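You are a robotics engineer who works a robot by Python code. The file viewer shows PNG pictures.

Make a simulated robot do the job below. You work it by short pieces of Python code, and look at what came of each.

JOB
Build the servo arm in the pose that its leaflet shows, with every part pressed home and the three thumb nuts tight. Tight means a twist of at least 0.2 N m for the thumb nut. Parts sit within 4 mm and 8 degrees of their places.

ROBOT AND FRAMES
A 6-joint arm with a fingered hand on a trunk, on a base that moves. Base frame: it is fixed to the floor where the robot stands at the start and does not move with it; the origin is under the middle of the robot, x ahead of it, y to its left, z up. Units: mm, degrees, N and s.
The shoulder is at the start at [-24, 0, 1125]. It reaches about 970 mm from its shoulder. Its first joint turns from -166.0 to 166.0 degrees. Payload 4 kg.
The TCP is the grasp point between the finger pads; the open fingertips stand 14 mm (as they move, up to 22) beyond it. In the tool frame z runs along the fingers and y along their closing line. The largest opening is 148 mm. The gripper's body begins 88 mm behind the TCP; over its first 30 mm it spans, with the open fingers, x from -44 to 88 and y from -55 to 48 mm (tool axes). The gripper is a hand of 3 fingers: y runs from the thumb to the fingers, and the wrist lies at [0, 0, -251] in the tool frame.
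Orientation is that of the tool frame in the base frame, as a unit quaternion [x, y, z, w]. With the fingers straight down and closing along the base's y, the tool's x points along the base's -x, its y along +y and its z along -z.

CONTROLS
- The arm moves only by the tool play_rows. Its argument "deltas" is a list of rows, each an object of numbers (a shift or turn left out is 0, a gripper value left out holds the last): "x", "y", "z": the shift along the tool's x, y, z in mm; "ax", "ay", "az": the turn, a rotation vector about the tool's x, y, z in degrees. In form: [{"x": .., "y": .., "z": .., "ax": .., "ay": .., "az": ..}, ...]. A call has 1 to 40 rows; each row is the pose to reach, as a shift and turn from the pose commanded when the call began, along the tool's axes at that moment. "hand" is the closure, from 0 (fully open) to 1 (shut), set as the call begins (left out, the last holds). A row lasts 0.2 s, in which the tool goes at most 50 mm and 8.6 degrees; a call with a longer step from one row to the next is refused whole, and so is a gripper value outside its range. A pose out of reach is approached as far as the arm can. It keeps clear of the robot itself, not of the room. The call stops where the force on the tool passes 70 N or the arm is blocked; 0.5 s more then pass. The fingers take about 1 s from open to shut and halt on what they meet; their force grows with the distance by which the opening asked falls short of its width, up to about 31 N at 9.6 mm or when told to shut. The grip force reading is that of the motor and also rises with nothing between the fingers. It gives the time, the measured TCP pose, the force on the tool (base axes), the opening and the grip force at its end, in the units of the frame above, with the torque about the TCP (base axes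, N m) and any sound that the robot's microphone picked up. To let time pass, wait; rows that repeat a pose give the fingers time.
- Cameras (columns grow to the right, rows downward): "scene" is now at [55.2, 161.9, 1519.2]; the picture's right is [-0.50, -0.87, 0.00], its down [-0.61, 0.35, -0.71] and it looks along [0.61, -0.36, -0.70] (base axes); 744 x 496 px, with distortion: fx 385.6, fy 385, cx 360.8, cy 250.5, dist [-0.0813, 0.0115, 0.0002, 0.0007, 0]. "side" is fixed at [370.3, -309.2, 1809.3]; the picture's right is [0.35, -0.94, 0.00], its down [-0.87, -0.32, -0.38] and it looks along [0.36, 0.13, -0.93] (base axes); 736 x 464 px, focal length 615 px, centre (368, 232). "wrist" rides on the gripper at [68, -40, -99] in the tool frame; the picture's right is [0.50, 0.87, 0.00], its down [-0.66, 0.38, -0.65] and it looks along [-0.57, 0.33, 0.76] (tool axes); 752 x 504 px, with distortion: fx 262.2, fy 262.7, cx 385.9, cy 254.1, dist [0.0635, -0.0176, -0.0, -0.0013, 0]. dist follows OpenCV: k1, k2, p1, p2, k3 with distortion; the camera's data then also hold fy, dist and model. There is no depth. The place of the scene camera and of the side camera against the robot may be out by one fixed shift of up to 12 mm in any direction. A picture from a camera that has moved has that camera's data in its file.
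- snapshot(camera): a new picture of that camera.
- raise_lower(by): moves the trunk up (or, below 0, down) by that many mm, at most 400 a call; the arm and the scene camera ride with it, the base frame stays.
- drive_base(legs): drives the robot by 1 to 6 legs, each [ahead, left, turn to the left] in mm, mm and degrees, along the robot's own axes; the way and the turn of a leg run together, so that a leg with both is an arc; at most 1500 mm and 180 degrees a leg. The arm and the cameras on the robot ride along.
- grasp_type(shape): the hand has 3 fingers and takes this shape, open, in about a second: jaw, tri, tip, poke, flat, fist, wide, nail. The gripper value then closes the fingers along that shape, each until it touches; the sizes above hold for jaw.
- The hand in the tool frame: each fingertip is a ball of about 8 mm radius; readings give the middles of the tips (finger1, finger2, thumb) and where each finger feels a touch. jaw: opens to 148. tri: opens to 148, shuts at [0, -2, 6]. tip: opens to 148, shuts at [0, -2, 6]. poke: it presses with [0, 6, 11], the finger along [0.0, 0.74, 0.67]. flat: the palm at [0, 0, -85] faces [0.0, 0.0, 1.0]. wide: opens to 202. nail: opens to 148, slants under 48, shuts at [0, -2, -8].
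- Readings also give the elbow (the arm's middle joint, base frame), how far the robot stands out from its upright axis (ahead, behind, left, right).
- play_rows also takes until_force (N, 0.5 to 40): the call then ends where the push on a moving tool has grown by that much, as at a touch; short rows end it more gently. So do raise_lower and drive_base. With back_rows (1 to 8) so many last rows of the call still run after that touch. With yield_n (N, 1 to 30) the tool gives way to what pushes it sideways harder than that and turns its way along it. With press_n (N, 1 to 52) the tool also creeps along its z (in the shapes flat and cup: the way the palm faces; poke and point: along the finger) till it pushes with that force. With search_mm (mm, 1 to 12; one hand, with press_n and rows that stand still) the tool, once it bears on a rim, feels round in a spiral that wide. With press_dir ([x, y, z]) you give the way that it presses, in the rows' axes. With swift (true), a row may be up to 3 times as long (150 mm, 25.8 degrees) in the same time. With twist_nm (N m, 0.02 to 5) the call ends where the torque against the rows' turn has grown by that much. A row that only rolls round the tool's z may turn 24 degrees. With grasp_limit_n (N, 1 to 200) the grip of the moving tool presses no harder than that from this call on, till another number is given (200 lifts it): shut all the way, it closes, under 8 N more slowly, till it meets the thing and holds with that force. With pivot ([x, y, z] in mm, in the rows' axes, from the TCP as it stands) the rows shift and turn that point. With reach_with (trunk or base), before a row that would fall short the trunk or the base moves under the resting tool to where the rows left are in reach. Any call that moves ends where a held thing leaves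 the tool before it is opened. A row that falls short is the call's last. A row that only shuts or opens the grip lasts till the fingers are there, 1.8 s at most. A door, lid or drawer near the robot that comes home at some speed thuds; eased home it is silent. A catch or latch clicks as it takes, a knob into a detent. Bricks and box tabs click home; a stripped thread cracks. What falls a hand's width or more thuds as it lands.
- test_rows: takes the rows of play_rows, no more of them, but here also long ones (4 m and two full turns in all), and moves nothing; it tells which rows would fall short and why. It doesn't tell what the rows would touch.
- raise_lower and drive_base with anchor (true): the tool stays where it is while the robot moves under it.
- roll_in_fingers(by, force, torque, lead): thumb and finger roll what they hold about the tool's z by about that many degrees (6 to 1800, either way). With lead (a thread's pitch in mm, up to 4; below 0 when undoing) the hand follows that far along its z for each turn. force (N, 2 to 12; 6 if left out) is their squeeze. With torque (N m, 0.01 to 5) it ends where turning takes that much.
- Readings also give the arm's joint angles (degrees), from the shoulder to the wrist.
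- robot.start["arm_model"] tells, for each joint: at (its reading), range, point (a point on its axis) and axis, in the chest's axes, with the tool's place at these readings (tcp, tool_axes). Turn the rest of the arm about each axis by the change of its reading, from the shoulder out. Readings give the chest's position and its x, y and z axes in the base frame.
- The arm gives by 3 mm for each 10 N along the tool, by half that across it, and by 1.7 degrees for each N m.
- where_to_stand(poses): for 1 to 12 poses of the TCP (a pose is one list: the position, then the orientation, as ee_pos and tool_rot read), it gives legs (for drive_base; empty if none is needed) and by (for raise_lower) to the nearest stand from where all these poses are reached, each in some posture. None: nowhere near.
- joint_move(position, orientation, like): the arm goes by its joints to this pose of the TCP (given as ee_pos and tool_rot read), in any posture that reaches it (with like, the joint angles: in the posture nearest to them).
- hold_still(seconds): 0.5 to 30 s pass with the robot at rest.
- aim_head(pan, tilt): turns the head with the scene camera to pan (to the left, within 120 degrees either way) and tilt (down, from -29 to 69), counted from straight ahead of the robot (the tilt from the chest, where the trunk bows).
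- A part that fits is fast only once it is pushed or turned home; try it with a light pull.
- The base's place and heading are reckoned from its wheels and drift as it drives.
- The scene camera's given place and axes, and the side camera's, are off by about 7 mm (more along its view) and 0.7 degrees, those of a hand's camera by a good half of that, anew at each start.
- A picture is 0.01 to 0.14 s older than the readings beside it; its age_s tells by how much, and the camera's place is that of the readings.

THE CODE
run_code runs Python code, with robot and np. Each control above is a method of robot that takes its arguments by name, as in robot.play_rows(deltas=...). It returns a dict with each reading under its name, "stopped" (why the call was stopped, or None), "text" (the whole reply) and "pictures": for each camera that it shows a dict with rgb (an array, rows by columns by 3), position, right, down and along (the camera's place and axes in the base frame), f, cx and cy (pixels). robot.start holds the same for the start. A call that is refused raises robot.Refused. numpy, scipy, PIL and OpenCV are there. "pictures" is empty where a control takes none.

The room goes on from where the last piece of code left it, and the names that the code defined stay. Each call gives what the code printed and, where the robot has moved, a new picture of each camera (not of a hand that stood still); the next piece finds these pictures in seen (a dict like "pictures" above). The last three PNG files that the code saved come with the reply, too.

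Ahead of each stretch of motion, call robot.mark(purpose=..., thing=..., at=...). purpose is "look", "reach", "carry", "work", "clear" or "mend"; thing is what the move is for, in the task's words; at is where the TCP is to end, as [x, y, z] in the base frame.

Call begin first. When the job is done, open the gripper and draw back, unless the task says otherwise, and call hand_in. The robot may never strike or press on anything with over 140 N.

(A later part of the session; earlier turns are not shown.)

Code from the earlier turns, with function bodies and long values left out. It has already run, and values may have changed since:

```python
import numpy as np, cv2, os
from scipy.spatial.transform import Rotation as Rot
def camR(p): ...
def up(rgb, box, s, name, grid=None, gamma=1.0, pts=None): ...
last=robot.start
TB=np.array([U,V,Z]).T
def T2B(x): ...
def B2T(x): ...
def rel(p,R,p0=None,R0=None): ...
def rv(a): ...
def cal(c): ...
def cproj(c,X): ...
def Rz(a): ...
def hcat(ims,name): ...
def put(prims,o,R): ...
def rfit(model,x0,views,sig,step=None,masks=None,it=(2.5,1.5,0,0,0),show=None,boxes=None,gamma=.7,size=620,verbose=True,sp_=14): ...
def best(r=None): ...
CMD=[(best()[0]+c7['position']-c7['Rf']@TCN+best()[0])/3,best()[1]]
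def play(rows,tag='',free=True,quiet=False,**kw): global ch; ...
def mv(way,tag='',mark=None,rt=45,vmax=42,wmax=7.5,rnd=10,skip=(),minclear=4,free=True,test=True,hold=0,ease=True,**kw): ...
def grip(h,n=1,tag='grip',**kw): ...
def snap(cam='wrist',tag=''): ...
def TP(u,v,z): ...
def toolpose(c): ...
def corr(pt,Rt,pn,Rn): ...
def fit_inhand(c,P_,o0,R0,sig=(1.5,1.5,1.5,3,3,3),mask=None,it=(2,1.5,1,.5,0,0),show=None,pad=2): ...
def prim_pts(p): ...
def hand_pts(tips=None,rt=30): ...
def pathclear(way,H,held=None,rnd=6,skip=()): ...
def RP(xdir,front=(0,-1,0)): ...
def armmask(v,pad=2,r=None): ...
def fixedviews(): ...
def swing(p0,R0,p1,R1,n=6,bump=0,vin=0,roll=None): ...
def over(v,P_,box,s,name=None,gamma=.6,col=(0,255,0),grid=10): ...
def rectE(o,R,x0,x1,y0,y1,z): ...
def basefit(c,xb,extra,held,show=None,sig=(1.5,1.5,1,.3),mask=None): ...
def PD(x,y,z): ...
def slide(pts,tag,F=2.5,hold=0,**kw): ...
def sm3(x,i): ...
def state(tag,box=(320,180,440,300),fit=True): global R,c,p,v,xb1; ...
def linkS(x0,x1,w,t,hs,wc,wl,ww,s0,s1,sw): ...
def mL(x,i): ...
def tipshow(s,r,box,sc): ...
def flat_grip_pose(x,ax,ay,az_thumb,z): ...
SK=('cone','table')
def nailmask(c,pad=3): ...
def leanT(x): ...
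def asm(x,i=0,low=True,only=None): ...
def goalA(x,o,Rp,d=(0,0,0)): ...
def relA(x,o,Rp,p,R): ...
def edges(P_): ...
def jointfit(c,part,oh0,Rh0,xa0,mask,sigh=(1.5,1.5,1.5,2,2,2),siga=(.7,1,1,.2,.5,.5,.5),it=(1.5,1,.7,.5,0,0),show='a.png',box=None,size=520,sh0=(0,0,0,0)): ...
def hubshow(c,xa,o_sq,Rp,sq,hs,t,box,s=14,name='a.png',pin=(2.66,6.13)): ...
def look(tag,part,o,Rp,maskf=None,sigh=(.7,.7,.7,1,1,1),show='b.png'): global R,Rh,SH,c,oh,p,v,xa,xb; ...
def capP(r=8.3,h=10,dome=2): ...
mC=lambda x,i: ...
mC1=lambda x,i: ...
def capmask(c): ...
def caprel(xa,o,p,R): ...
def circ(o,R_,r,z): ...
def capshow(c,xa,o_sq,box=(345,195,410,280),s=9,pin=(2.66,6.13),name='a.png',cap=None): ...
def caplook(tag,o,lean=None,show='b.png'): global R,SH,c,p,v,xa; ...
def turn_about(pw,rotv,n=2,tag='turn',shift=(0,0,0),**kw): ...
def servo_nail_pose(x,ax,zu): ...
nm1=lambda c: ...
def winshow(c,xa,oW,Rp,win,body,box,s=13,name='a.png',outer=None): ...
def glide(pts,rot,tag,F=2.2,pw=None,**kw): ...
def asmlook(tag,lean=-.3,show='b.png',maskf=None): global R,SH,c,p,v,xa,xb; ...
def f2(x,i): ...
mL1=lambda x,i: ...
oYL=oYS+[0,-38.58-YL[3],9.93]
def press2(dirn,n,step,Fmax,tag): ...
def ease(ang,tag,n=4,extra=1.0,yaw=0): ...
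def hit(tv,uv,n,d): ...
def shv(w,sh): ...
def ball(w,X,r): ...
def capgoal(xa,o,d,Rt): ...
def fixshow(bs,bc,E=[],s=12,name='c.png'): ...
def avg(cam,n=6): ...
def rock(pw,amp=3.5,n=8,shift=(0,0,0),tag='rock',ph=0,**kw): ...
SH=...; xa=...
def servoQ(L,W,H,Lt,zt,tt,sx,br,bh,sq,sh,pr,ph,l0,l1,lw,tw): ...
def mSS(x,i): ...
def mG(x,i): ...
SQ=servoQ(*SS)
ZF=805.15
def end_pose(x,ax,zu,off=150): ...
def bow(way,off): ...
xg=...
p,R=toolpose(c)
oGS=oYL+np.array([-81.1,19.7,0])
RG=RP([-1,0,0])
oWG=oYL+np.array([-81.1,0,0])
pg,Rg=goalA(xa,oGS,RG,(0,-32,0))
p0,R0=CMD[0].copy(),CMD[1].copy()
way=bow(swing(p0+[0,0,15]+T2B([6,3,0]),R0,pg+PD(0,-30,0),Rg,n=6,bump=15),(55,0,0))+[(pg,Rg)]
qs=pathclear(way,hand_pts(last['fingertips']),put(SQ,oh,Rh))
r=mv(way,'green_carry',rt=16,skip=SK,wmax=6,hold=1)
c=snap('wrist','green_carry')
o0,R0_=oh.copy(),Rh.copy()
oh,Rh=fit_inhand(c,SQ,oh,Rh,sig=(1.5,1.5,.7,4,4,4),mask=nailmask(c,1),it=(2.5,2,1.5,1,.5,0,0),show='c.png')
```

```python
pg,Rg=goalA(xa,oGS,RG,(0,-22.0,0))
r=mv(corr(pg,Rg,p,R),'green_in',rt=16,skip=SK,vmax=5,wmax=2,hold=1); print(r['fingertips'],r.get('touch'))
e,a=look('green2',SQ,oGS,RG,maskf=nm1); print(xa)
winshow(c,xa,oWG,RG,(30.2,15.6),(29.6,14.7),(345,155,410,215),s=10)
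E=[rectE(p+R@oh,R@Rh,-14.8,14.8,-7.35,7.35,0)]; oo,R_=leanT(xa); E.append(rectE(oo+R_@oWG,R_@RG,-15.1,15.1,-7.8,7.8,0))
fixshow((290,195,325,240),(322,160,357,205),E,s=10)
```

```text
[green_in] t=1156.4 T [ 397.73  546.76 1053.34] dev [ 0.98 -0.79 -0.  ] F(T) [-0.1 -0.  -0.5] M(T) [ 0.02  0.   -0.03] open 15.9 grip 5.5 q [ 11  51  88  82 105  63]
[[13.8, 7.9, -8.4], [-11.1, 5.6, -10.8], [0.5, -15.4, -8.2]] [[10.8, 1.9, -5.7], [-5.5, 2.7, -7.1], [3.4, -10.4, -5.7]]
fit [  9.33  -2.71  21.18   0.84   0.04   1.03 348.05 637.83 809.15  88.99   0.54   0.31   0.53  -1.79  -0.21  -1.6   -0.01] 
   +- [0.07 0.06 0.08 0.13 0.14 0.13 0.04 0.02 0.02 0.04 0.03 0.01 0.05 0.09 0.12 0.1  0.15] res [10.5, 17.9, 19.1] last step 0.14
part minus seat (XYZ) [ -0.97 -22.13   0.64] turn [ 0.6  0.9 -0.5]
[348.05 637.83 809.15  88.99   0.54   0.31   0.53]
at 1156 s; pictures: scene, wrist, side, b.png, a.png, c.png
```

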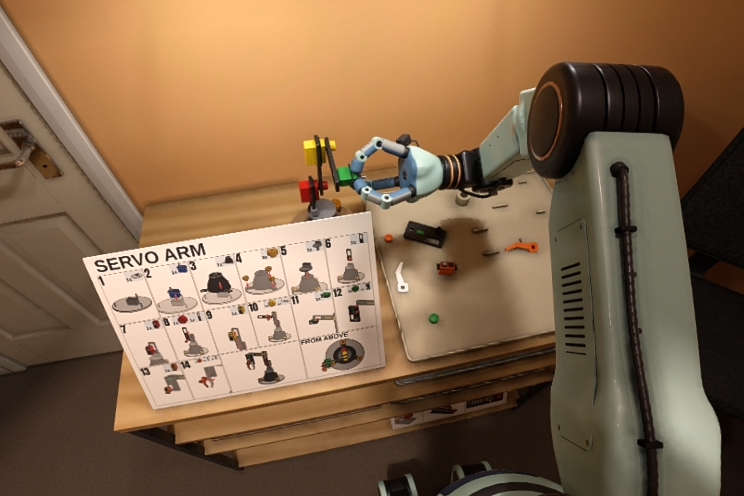

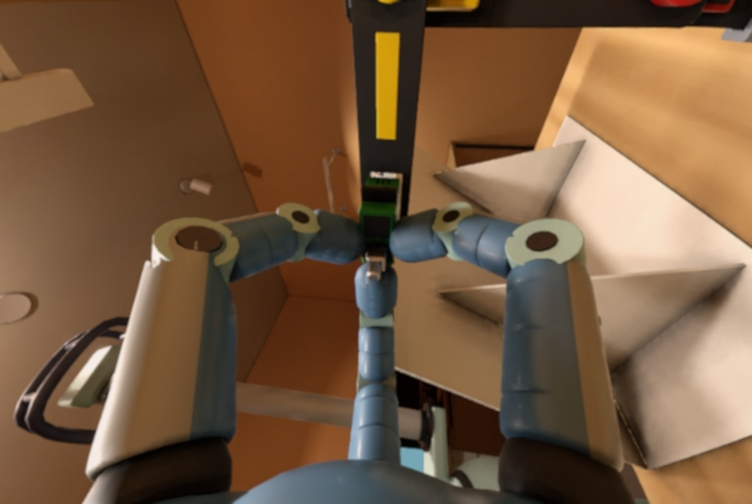

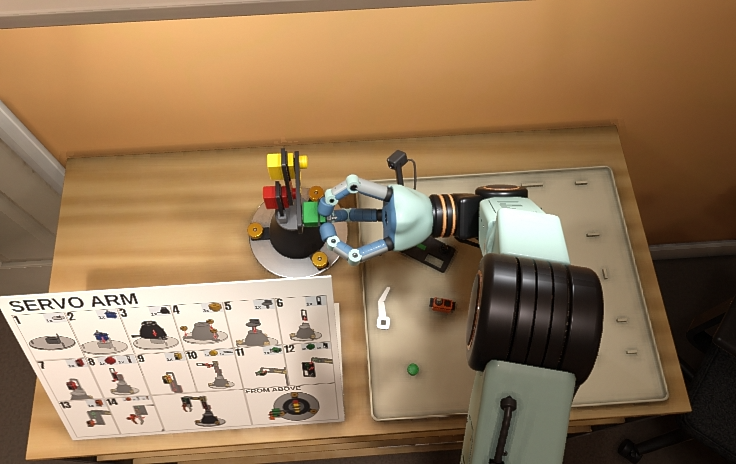

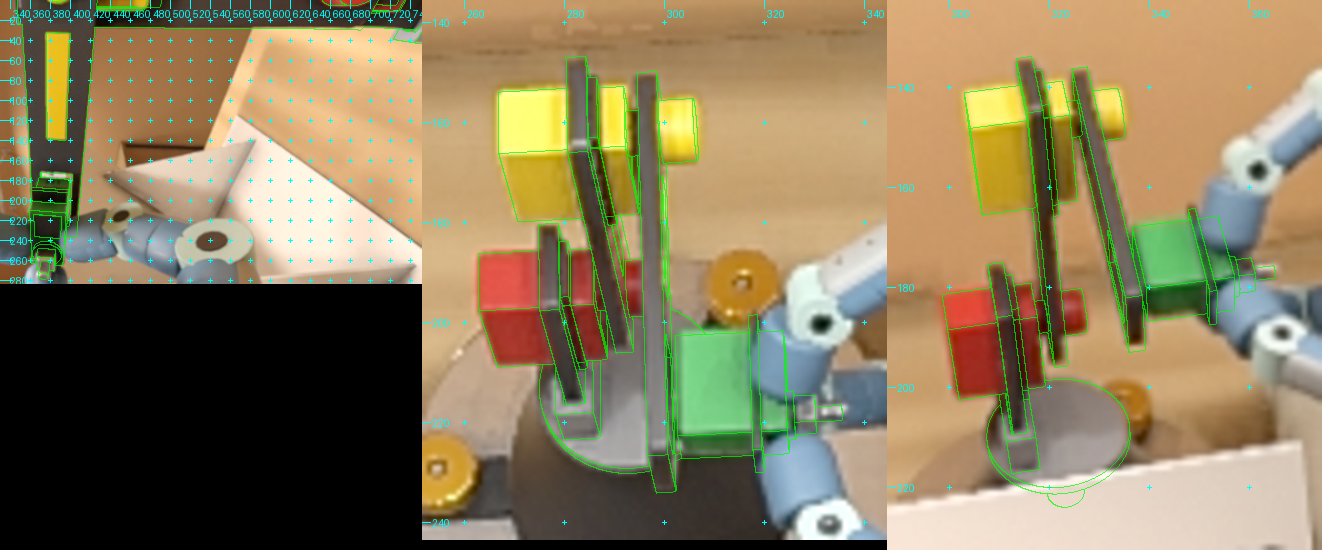

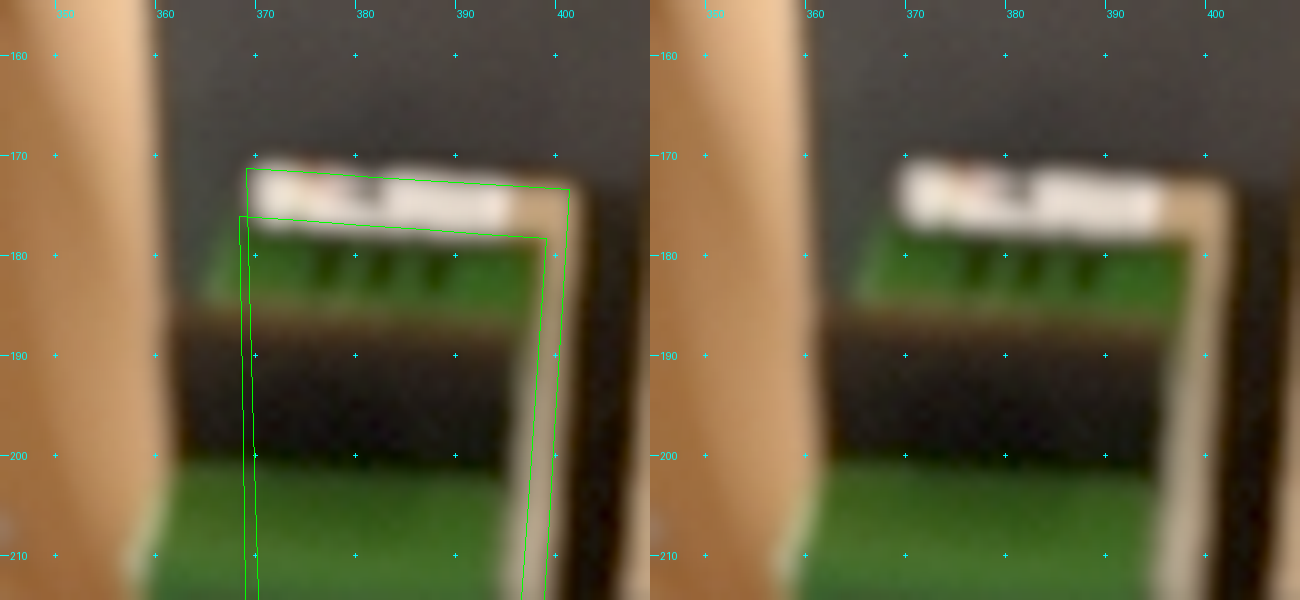

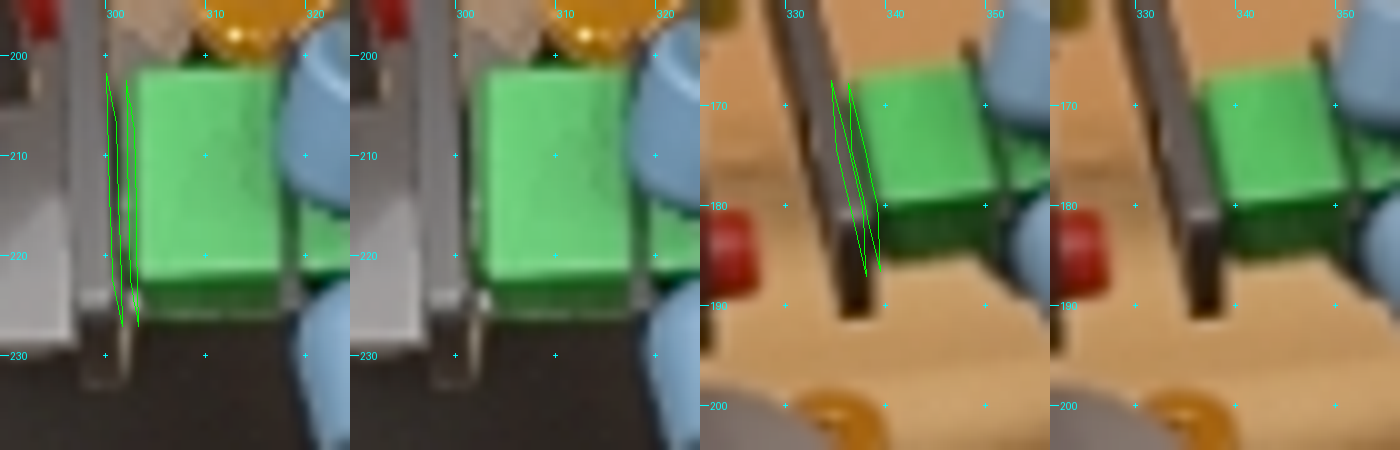

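```python
robot.mark(purpose='work',thing='green servo',at=[float(x) for x in goalA(xa,oGS,RG)[0]])
r=glide([(.9,.6,-.7),(1.0,1.5,-.8),(1.0,3,-.8),(1.0,4.5,-.8),(1.0,6,-.8),(1.0,8,-.8)],(-.5,-.7,.4),'green_in2',F=2.5,pw=p+R@oh)
e,a=look('green3',SQ,oGS,RG,maskf=nm1); print(xa)
winshow(c,xa,oWG,RG,(30.2,15.6),(29.6,14.7),(345,155,410,215),s=10)
```

```text
[green_in2] t=1157.9 T [ 389.4   547.98 1052.87] dev [ 0.27 -0.62  0.25] F(T) [-1.4  0.8 -0.1] M(T) [ 0.01 -0.04  0.01] open 15.5 grip 4.9 q [ 10  51  88  82 105  62]
   went (plate XYZ) [ 1.1  8.3 -0.5] [[13.8, 7.9, -8.4], [-11.1, 5.7, -9.9], [0.5, -15.4, -8.2]] [[11.3, 2.2, -6.2], [-4.9, 2.3, -7.7], [2.7, -9.9, -6.1]]
fit [  8.92  -3.25  21.22   0.82  -0.7    0.07 348.16 637.34 809.12  88.52  -1.07   0.21  -0.2   -2.29  -0.4   -2.13   0.  ] 
   +- [0.11 0.07 0.11 0.17 0.24 0.2  0.04 0.03 0.02 0.06 0.03 0.02 0.06 0.09 0.12 0.11 0.15] res [10.0, 18.3, 19.5] last step 0.18
part minus seat (XYZ) [  0.87 -19.76   0.03] turn [3.1 0.1 1.5]
[348.16 637.34 809.12  88.52  -1.07   0.21  -0.2 ]
at 1158 s; pictures: scene, wrist, side, b.png, a.png
```

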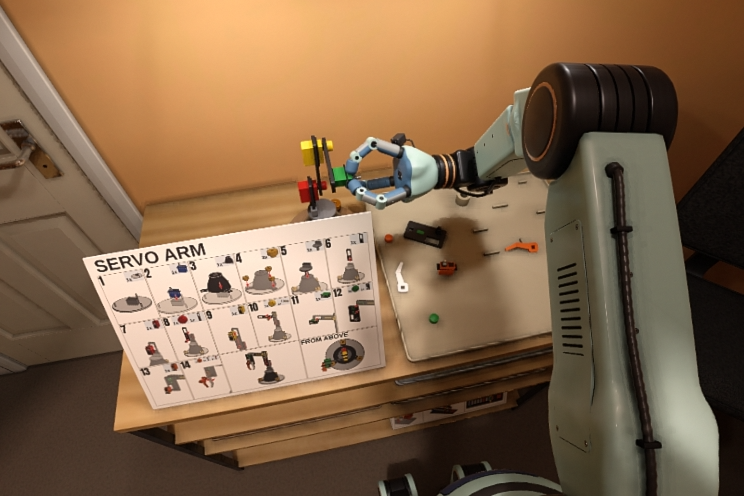

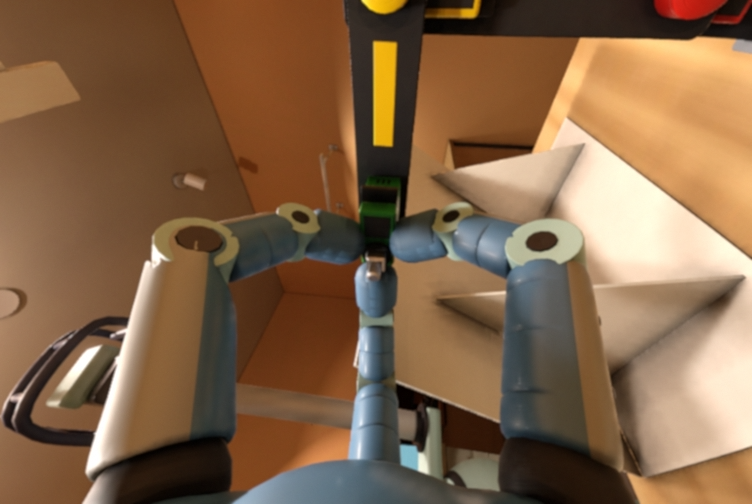

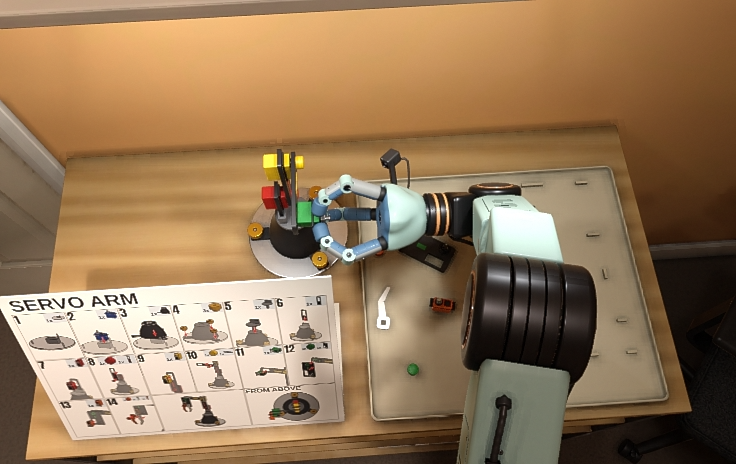

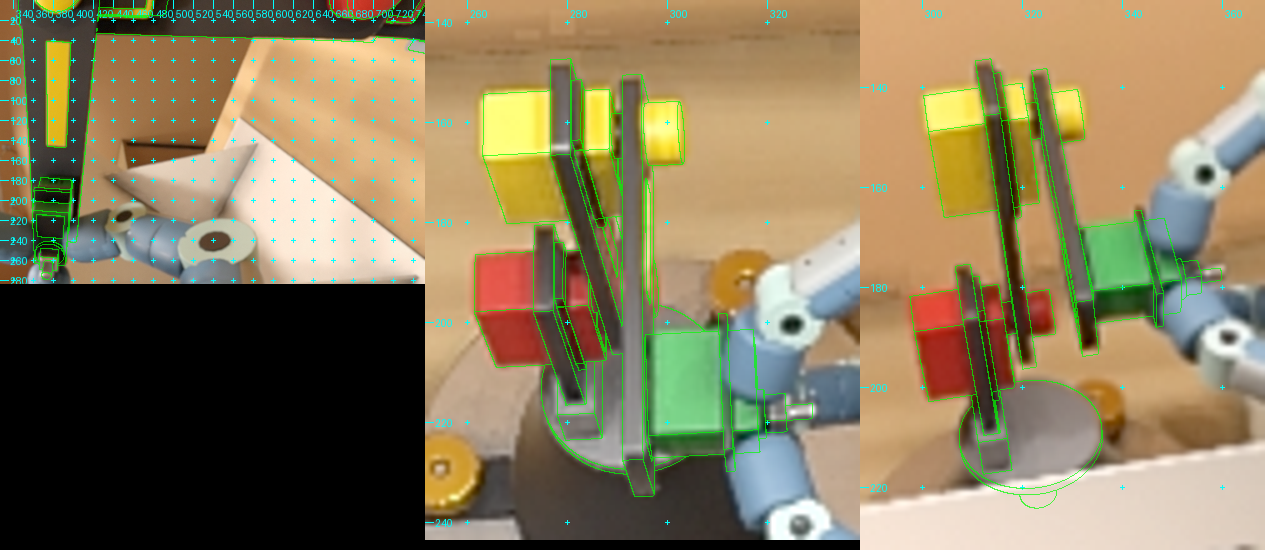

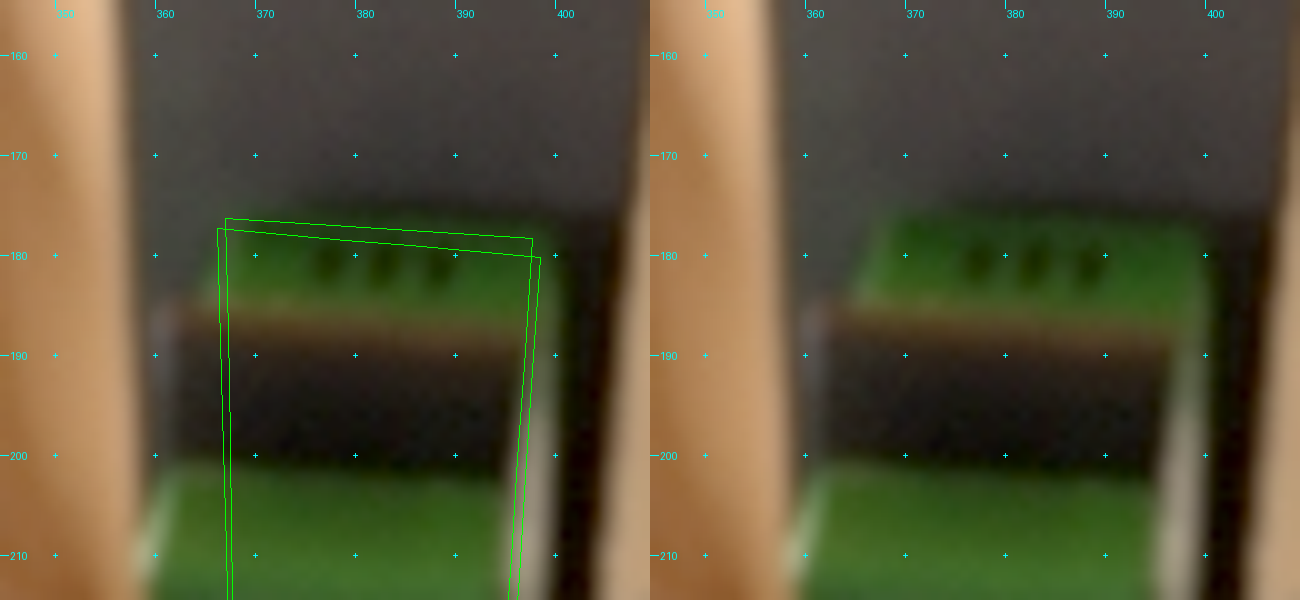

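```python
r=glide([(-.6,.3,.3),(-1.1,.8,.6),(-1.3,2,.9),(-1.2,3.5,1.2),(-1.1,5,1.5),(-1.1,6.5,1.8)],(-4.0,0,-1.8),'green_in3',F=2.5,pw=p+R@oh)
e,a=look('green4',SQ,oGS,RG,maskf=nm1); print(xa)
winshow(c,xa,oWG,RG,(30.2,15.6),(29.6,14.7),(345,155,410,215),s=10)
```

```text
[green_in3] t=1159.5 T [ 382.84  546.55 1056.61] dev [ 0.52 -0.45  0.68] F(T) [ 0.6 -0.3  0.9] M(T) [ 0.05  0.01 -0.04] open 15.8 grip 5.4 q [ 10  47  91  81 100  62]
   went (plate XYZ) [-1.6  6.5  3.7] [[13.8, 7.9, -8.4], [-11.3, 5.9, -10.8], [0.5, -15.4, -8.2]] [[11.0, 2.1, -6.0], [-5.1, 2.4, -7.0], [3.9, -10.2, -4.7]]
fit [  9.14  -3.19  20.77  -0.15  -0.27   0.28 348.01 637.46 809.86  88.22  -2.88   0.19  -0.58  -2.45   0.26  -2.6    0.7 ] 
   +- [0.12 0.08 0.11 0.18 0.21 0.18 0.04 0.02 0.02 0.06 0.03 0.02 0.05 0.1  0.13 0.11 0.16] res [11.7, 20.5, 20.1] last step 0.25
part minus seat (XYZ) [  0.74 -20.08   0.11] turn [0.7 0.4 0.6]
[348.01 637.46 809.86  88.22  -2.88   0.19  -0.58]
at 1159 s; pictures: scene, wrist, side, b.png, a.png
```

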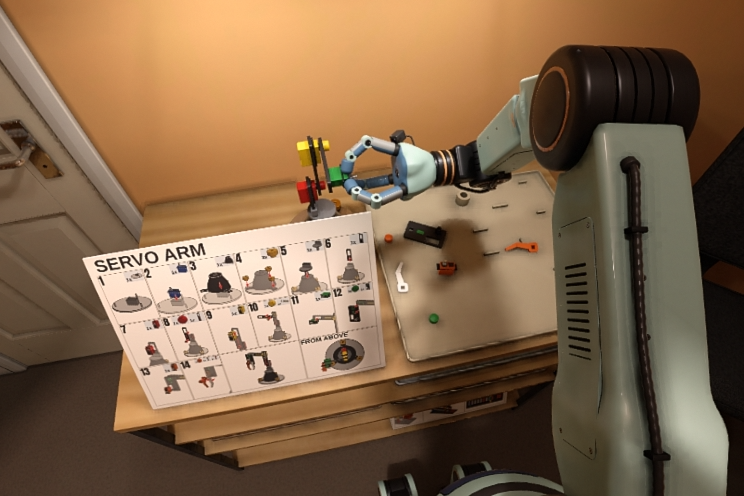

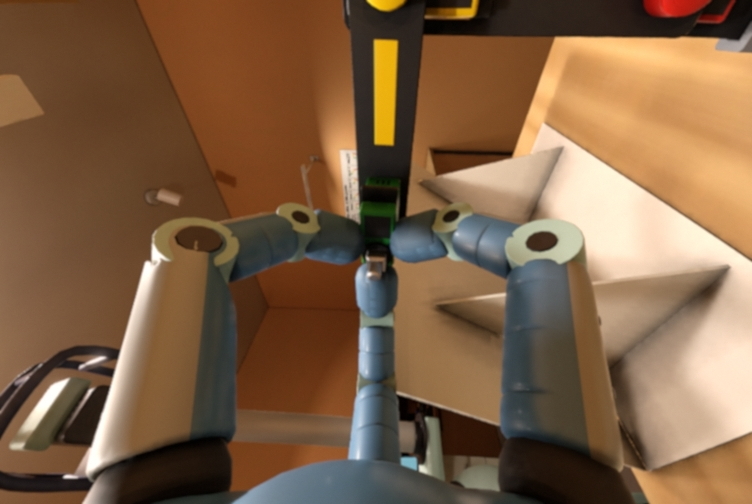

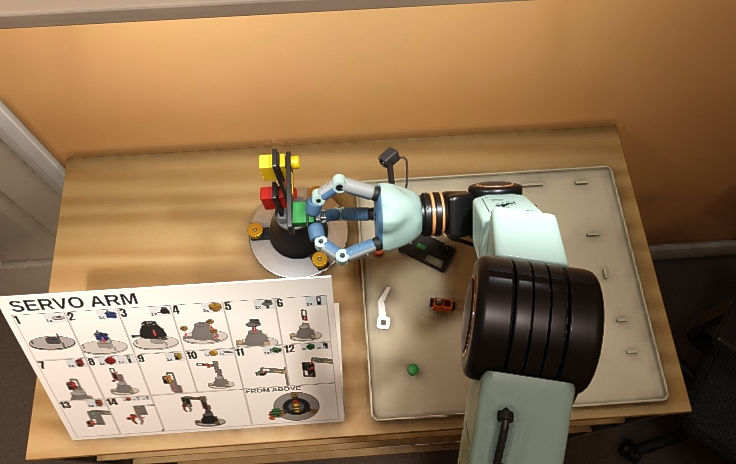

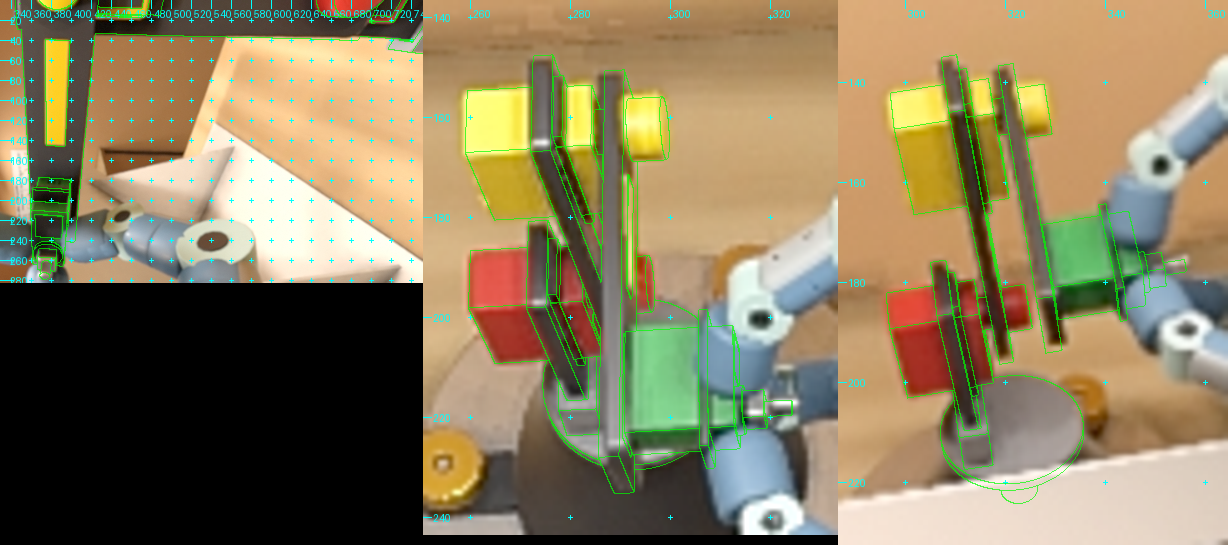

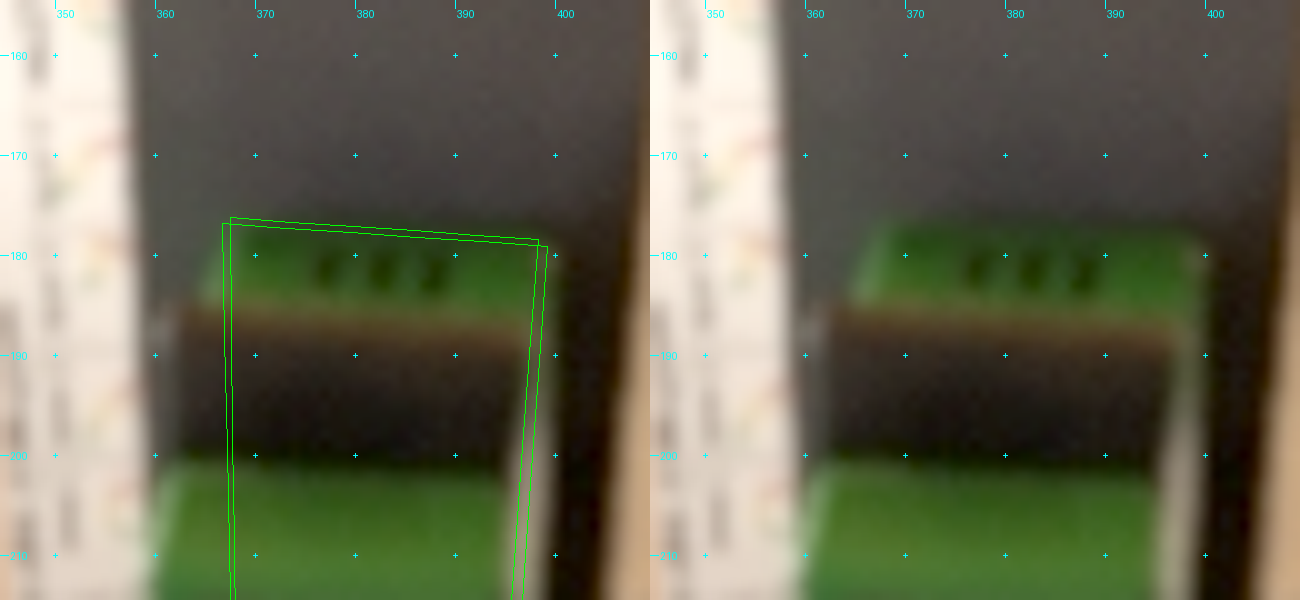

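```python
r=glide([(-.5,1,.1),(-1.0,2,.5),(-1.2,3,.3),(-.8,4,.8),(-.8,5.5,.8),(-.8,7,.9)],(-.8,0,-.6),'green_in4',F=2.5,pw=p+R@oh)
e,a=look('green5',SQ,oGS,RG,maskf=nm1); print(xa)
winshow(c,xa,oWG,RG,(30.2,15.6),(29.6,14.7),(345,155,410,215),s=10)
```

```text
[green_in4] t=1161.0 T [ 376.29  546.37 1057.97] dev [1.11 0.16 0.85] F(T) [ 0.6  0.4 -0.7] M(T) [-0.02 -0.01  0.  ] open 15.8 grip 5.1 q [ 9 46 93 82 99 62]
   went (plate XYZ) [-0.4  6.5  1.4] [[13.8, 7.9, -8.4], [-11.3, 5.9, -10.8], [0.5, -15.4, -8.2]] [[12.1, 1.7, -5.3], [-4.7, 3.3, -7.5], [2.4, -9.7, -5.4]]
fit [  9.85  -2.72  20.72  -1.33   1.34  -0.04 348.03 637.72 809.83  88.29  -2.56   0.49  -0.38  -2.46   0.63  -2.18   0.95] 
   +- [0.16 0.12 0.11 0.24 0.28 0.22 0.04 0.02 0.02 0.05 0.03 0.01 0.04 0.11 0.14 0.11 0.17] res [10.5, 21.5, 20.1] last step 0.36
part minus seat (XYZ) [ -0.53 -11.83   0.49] turn [-1.9  0.2 -0.8]
[348.03 637.72 809.83  88.29  -2.56   0.49  -0.38]
at 1161 s; pictures: scene, wrist, side, b.png, a.png
```

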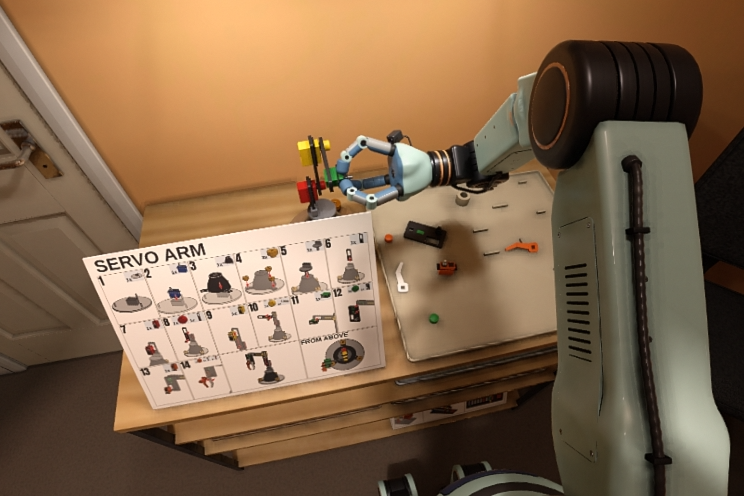

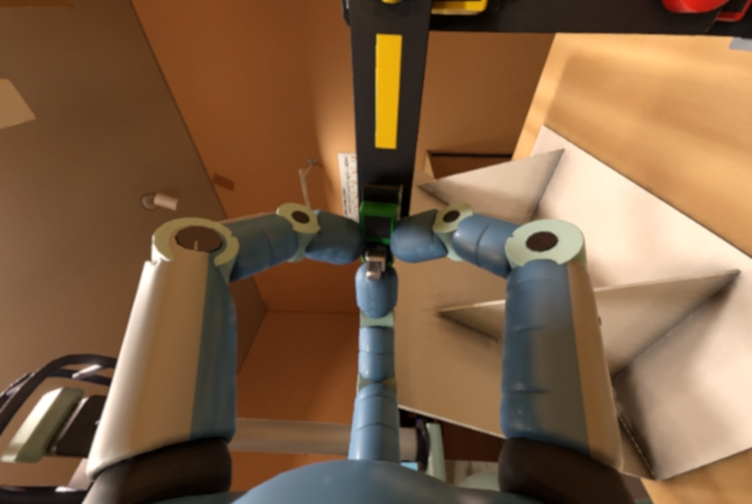

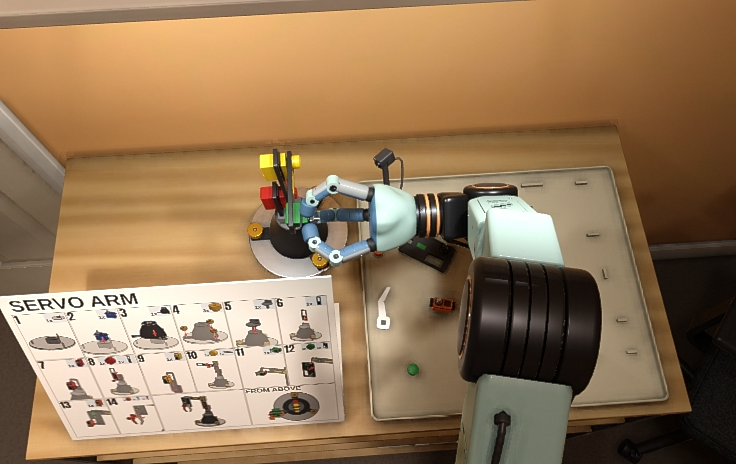

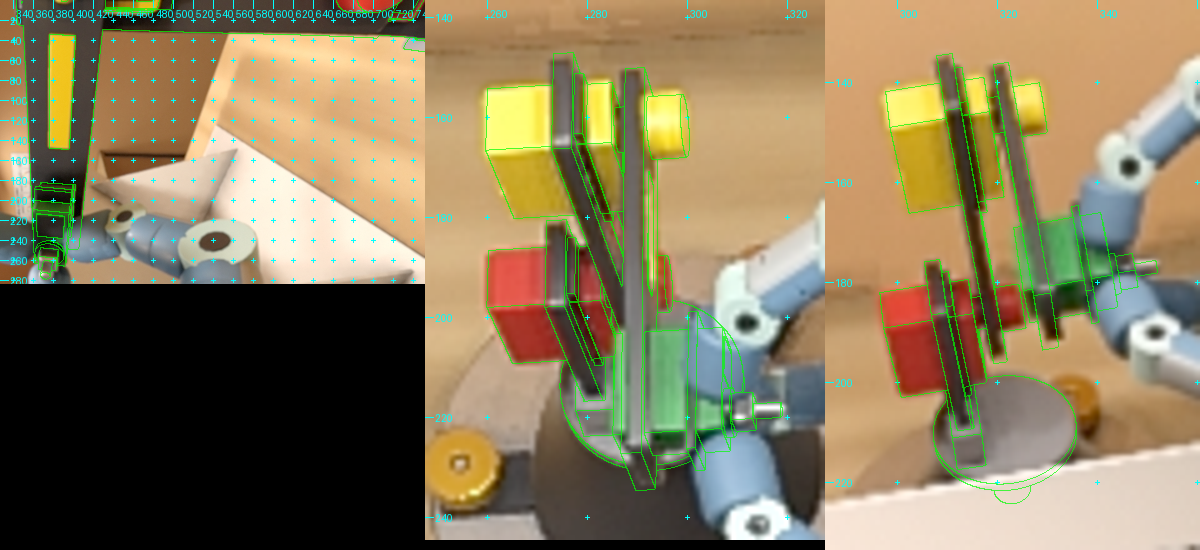

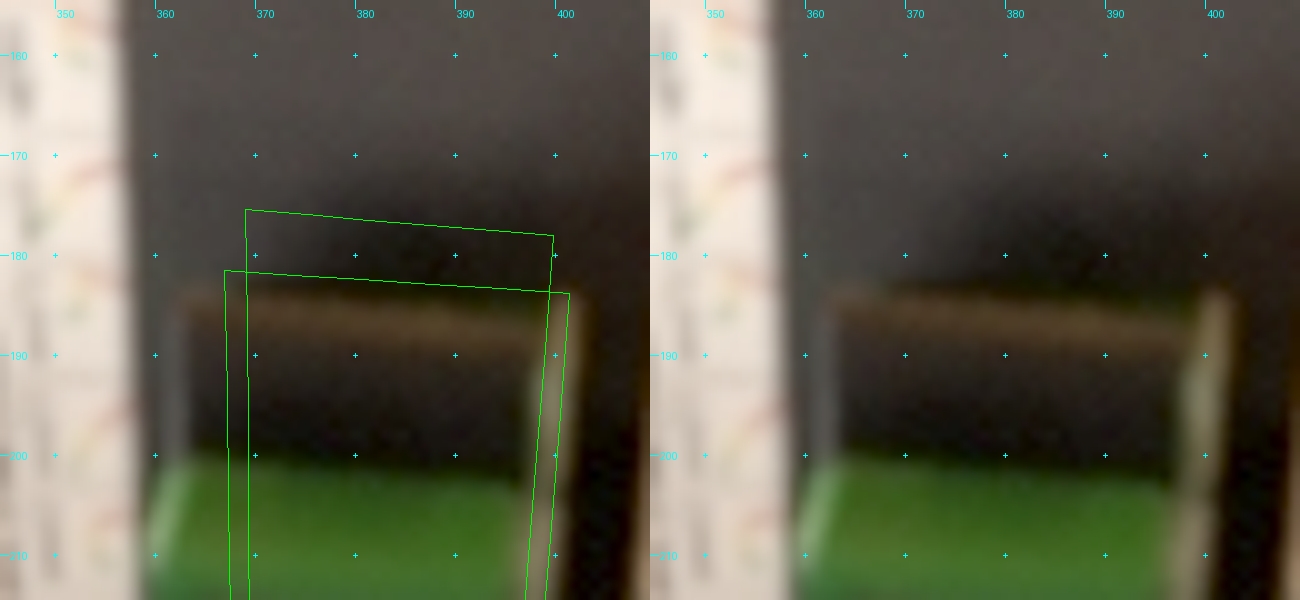

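```python
r=slide([(0,2,-.3),(0,4,-.5),(0,6,-.7),(0,8,-.8),(0,10,-.9),(0,12,-.8)],'green_in5',F=2.5); print(r['fingertips'],r.get('touch'))
if 'heard' not in r: r=press2(PD(0,1,.15),10,1.1,4.0,'green_press'); print(r['fingertips'],r.get('touch'))
e,a=look('green6',SQ,oGS,RG,maskf=nm1); print(xa)
```

```text
[green_in5] t=1162.6 T [ 363.8   546.24 1056.58] dev [ 0.61 -0.32  0.27] F(T) [ 1.8  0.1 -0.2] M(T) [0.03 0.04 0.02] open 15.9 grip 5.2 q [ 8 46 93 83 98 62]
   went (plate XYZ) [-0.5 12.5 -1.4]
[[13.8, 7.9, -8.4], [-11.3, 5.9, -10.8], [0.5, -15.4, -8.2]] [[11.4, 3.0, -4.5], [-4.8, 2.6, -7.8], [4.0, -10.0, -6.0]]
went 0.8 F 0.5 [ 0.5 -0.7  0.1] [ 0.5 -0.7  0.1]  
went 1.6 F 1.9 [ 1.9  0.5 -0.4] [ 1.9  0.5 -0.4]  
went 2.4 F 1.3 [ 1.3 -0.1  0. ] [ 1.3 -0.1  0. ]  
went 3.6 F 2.3 [ 2.2  0.1 -0.2] [ 2.2  0.1 -0.2] snap 
[[14.5, 8.1, -8.8], [-9.9, 5.4, -10.5], [0.5, -15.4, -8.2]] [[11.1, 3.5, -5.5], [-4.0, 2.6, -8.5], [3.7, -9.2, -4.2]]
fit [  9.93  -2.82  20.48   0.06  -0.47  -0.19 347.95 637.   809.74  88.26  -4.34  -0.06  -1.13  -2.06  -0.07  -2.41   0.41] 
   +- [0.19 0.15 0.13 0.29 0.35 0.24 0.05 0.02 0.02 0.05 0.03 0.01 0.05 0.13 0.18 0.13 0.19] res [9.6, 23.9, 21.1] last step 0.22
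part minus seat (XYZ) [ 0.46 -2.18  0.43] turn [0.1 0.6 0.5]
[347.95 637.   809.74  88.26  -4.34  -0.06  -1.13]
at 1166 s; pictures: scene, wrist, side, b.png
```

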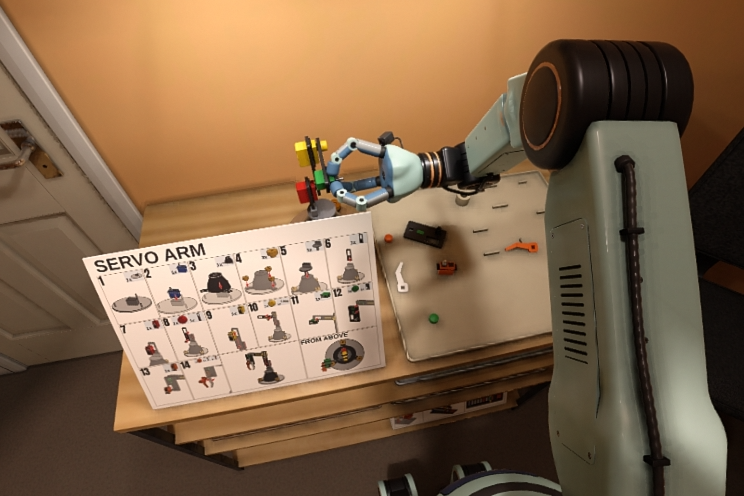

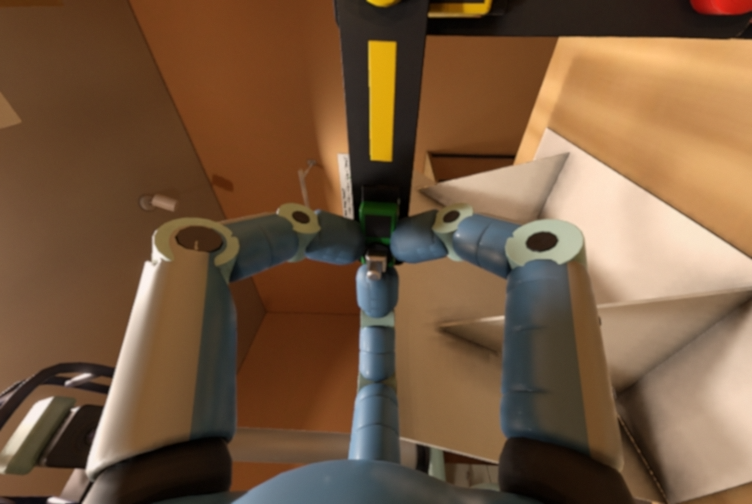

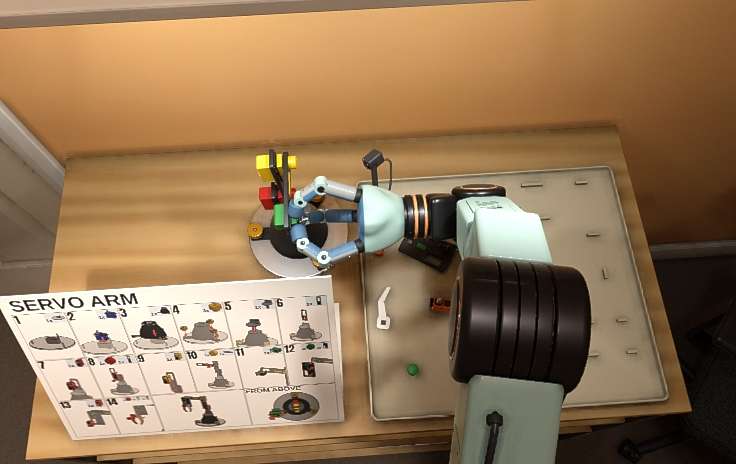

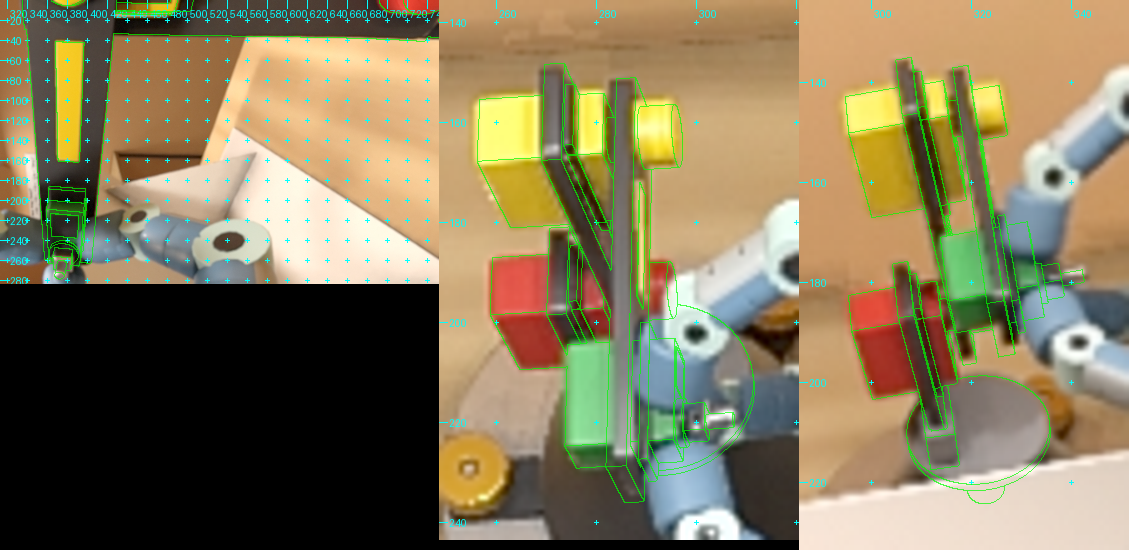

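```python
r=ease(4.6,'green_ease',n=5,extra=0.5,yaw=1.3); print(r.get('heard'))
robot.mark(purpose='clear',thing='green servo',at=[float(x) for x in best()[0]+PD(0,-38,0)])
r=grip(.78,2,tag='green_release'); print(r.get('heard'))
r=slide([(0,-3,0),(0,-10,0),(0,-20,0),(0,-30,0),(0,-38,0)],'green_off',F=None)
c=snap('wrist','asm11'); v=cal(c); p,R=toolpose(c)
# fit the green servo's seat in the build
sv,cv_=fixedviews(); views=[v,sv,cv_]
def fitnew(part,o,Rp,c,sig=(1.5,1.5,1.5,2,2,2),show='b.png',lean=.7,size=640,it=(2,1.5,1,.7,.5,0,0),mask=None):
    global xa,SH
    v=cal(c); sv,cv_=fixedviews(); views=[v,sv,cv_]
    def f(x,i):
        oo,R_=leanT(x[6:13]); P_=asm(x[6:13],low=(i==0))+put(part,oo+R_@x[:3],R_@rv(x[3:6])@Rp)
        if i: w=views[i]; P_=put(P_,w['right']*x[11+2*i]+w['down']*x[12+2*i],np.eye(3))
        return P_
    x0=np.r_[o,0,0,0,xa,SH]; x0[10]=lean; bx=[]
    for i,w in enumerate(views):
        X=np.concatenate([prim_pts(q) for q in f(x0,1)]); Xc=(X-w['position'])@camR(w); X=X[(Xc[:,2]>15)&(np.hypot(Xc[:,0],Xc[:,1])<1.8*Xc[:,2])]; uv=cproj(w,X); H_,W_=w['rgb'].shape[:2]
        bx.append((max(int(uv[:,0].min())-10,0),max(int(uv[:,1].min())-10,0),min(int(uv[:,0].max())+10,W_),min(int(uv[:,1].max())+10,H_)))
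    x=rfit(f,x0,views,list(sig)+[.7,1,1,.3,1,.7,.7]+[3]*4,step=[.25]*3+[.5]*3+[.25]*3+[.3]*4+[.4]*4,masks=[nailmask(c,2) if mask is None else mask,armmask(sv,1),armmask(cv_,1)],it=it,show=show,boxes=bx,size=size)
    xa,SH=x[6:13],x[13:]; print('seat',x[:3].round(2),'nominal',np.round(o,2),'turn',x[3:6].round(1)); return x[:3],rv(x[3:6])@Rp
xa[3]=89.0
oG,RGf=fitnew(SQ,oGS,RG,c)
oo,R_=leanT(xa); hcat([over(v,[rectE(oo+R_@oG,R_@RGf,-20,20,-7.4,7.4,z) for z in (19.7,22)]+[rectE(oo+R_@oWG,R_@RG,-22.8,22.8,-12.4,12.4,0)],(340,135,420,245),7,gamma=.5),over(v,[],(340,135,420,245),7,gamma=.5)],'a.png')
hcat([up(avg('side'),(275,190,325,240),12,None,grid=10),up(avg('scene'),(310,155,360,205),12,None,grid=10)],'c.png')
```

```text
[green_ease] t=1166.9 T [ 373.89  546.63 1054.29] dev [ 0.   -0.47  0.39] F(T) [ 0.5 -0.1 -1. ] M(T) [-0.   -0.01  0.03] open 15.8 grip 3.1 q [  9  49  90  83 103  61]
None
[green_release] t=1168.3 T [ 373.73  546.44 1054.45] dev [-0.16 -0.67  0.55] F(T) [-0.5 -0.1  0. ] M(T) [ 0.01 -0.   -0.02] open 32.9 grip 0.1 q [  9  49  90  83 103  61]
   meanF(T) [-0.13  0.13  0.02]
   tips [[20.7, 12.0, -7.8], [-20.3, 12.7, -7.8], [-0.6, -25.2, -9.5]] touch None
None
[green_off] t=1169.6 T [ 411.87  545.34 1053.9 ] dev [ 0.   -0.61 -0.  ] F(T) [ 0.5  0.6 -0.2] M(T) [ 0.02 -0.02  0.01] open 33.4 grip 0.1 q [ 13  50  88  81 105  62]
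   went (plate XYZ) [  0.1 -38.2  -0.6]
fit [-81.42  -7.05 243.52  -0.86   0.5    1.36 347.69 637.63 809.88  89.07   0.95   0.13  -0.84  -1.73   0.26  -1.61   0.66] 
   +- [0.12 0.1  0.09 0.18 0.18 0.21 0.04 0.02 0.02 0.06 0.03 0.02 0.06 0.09 0.12 0.11 0.16] res [11.5, 19.3, 20.1] last step 0.12
seat [-81.42  -7.05 243.52] nominal [-81.1   -5.21 243.64] turn [-0.9  0.5  1.4]
at 1170 s; pictures: scene, wrist, side, b.png, a.png, c.png
```

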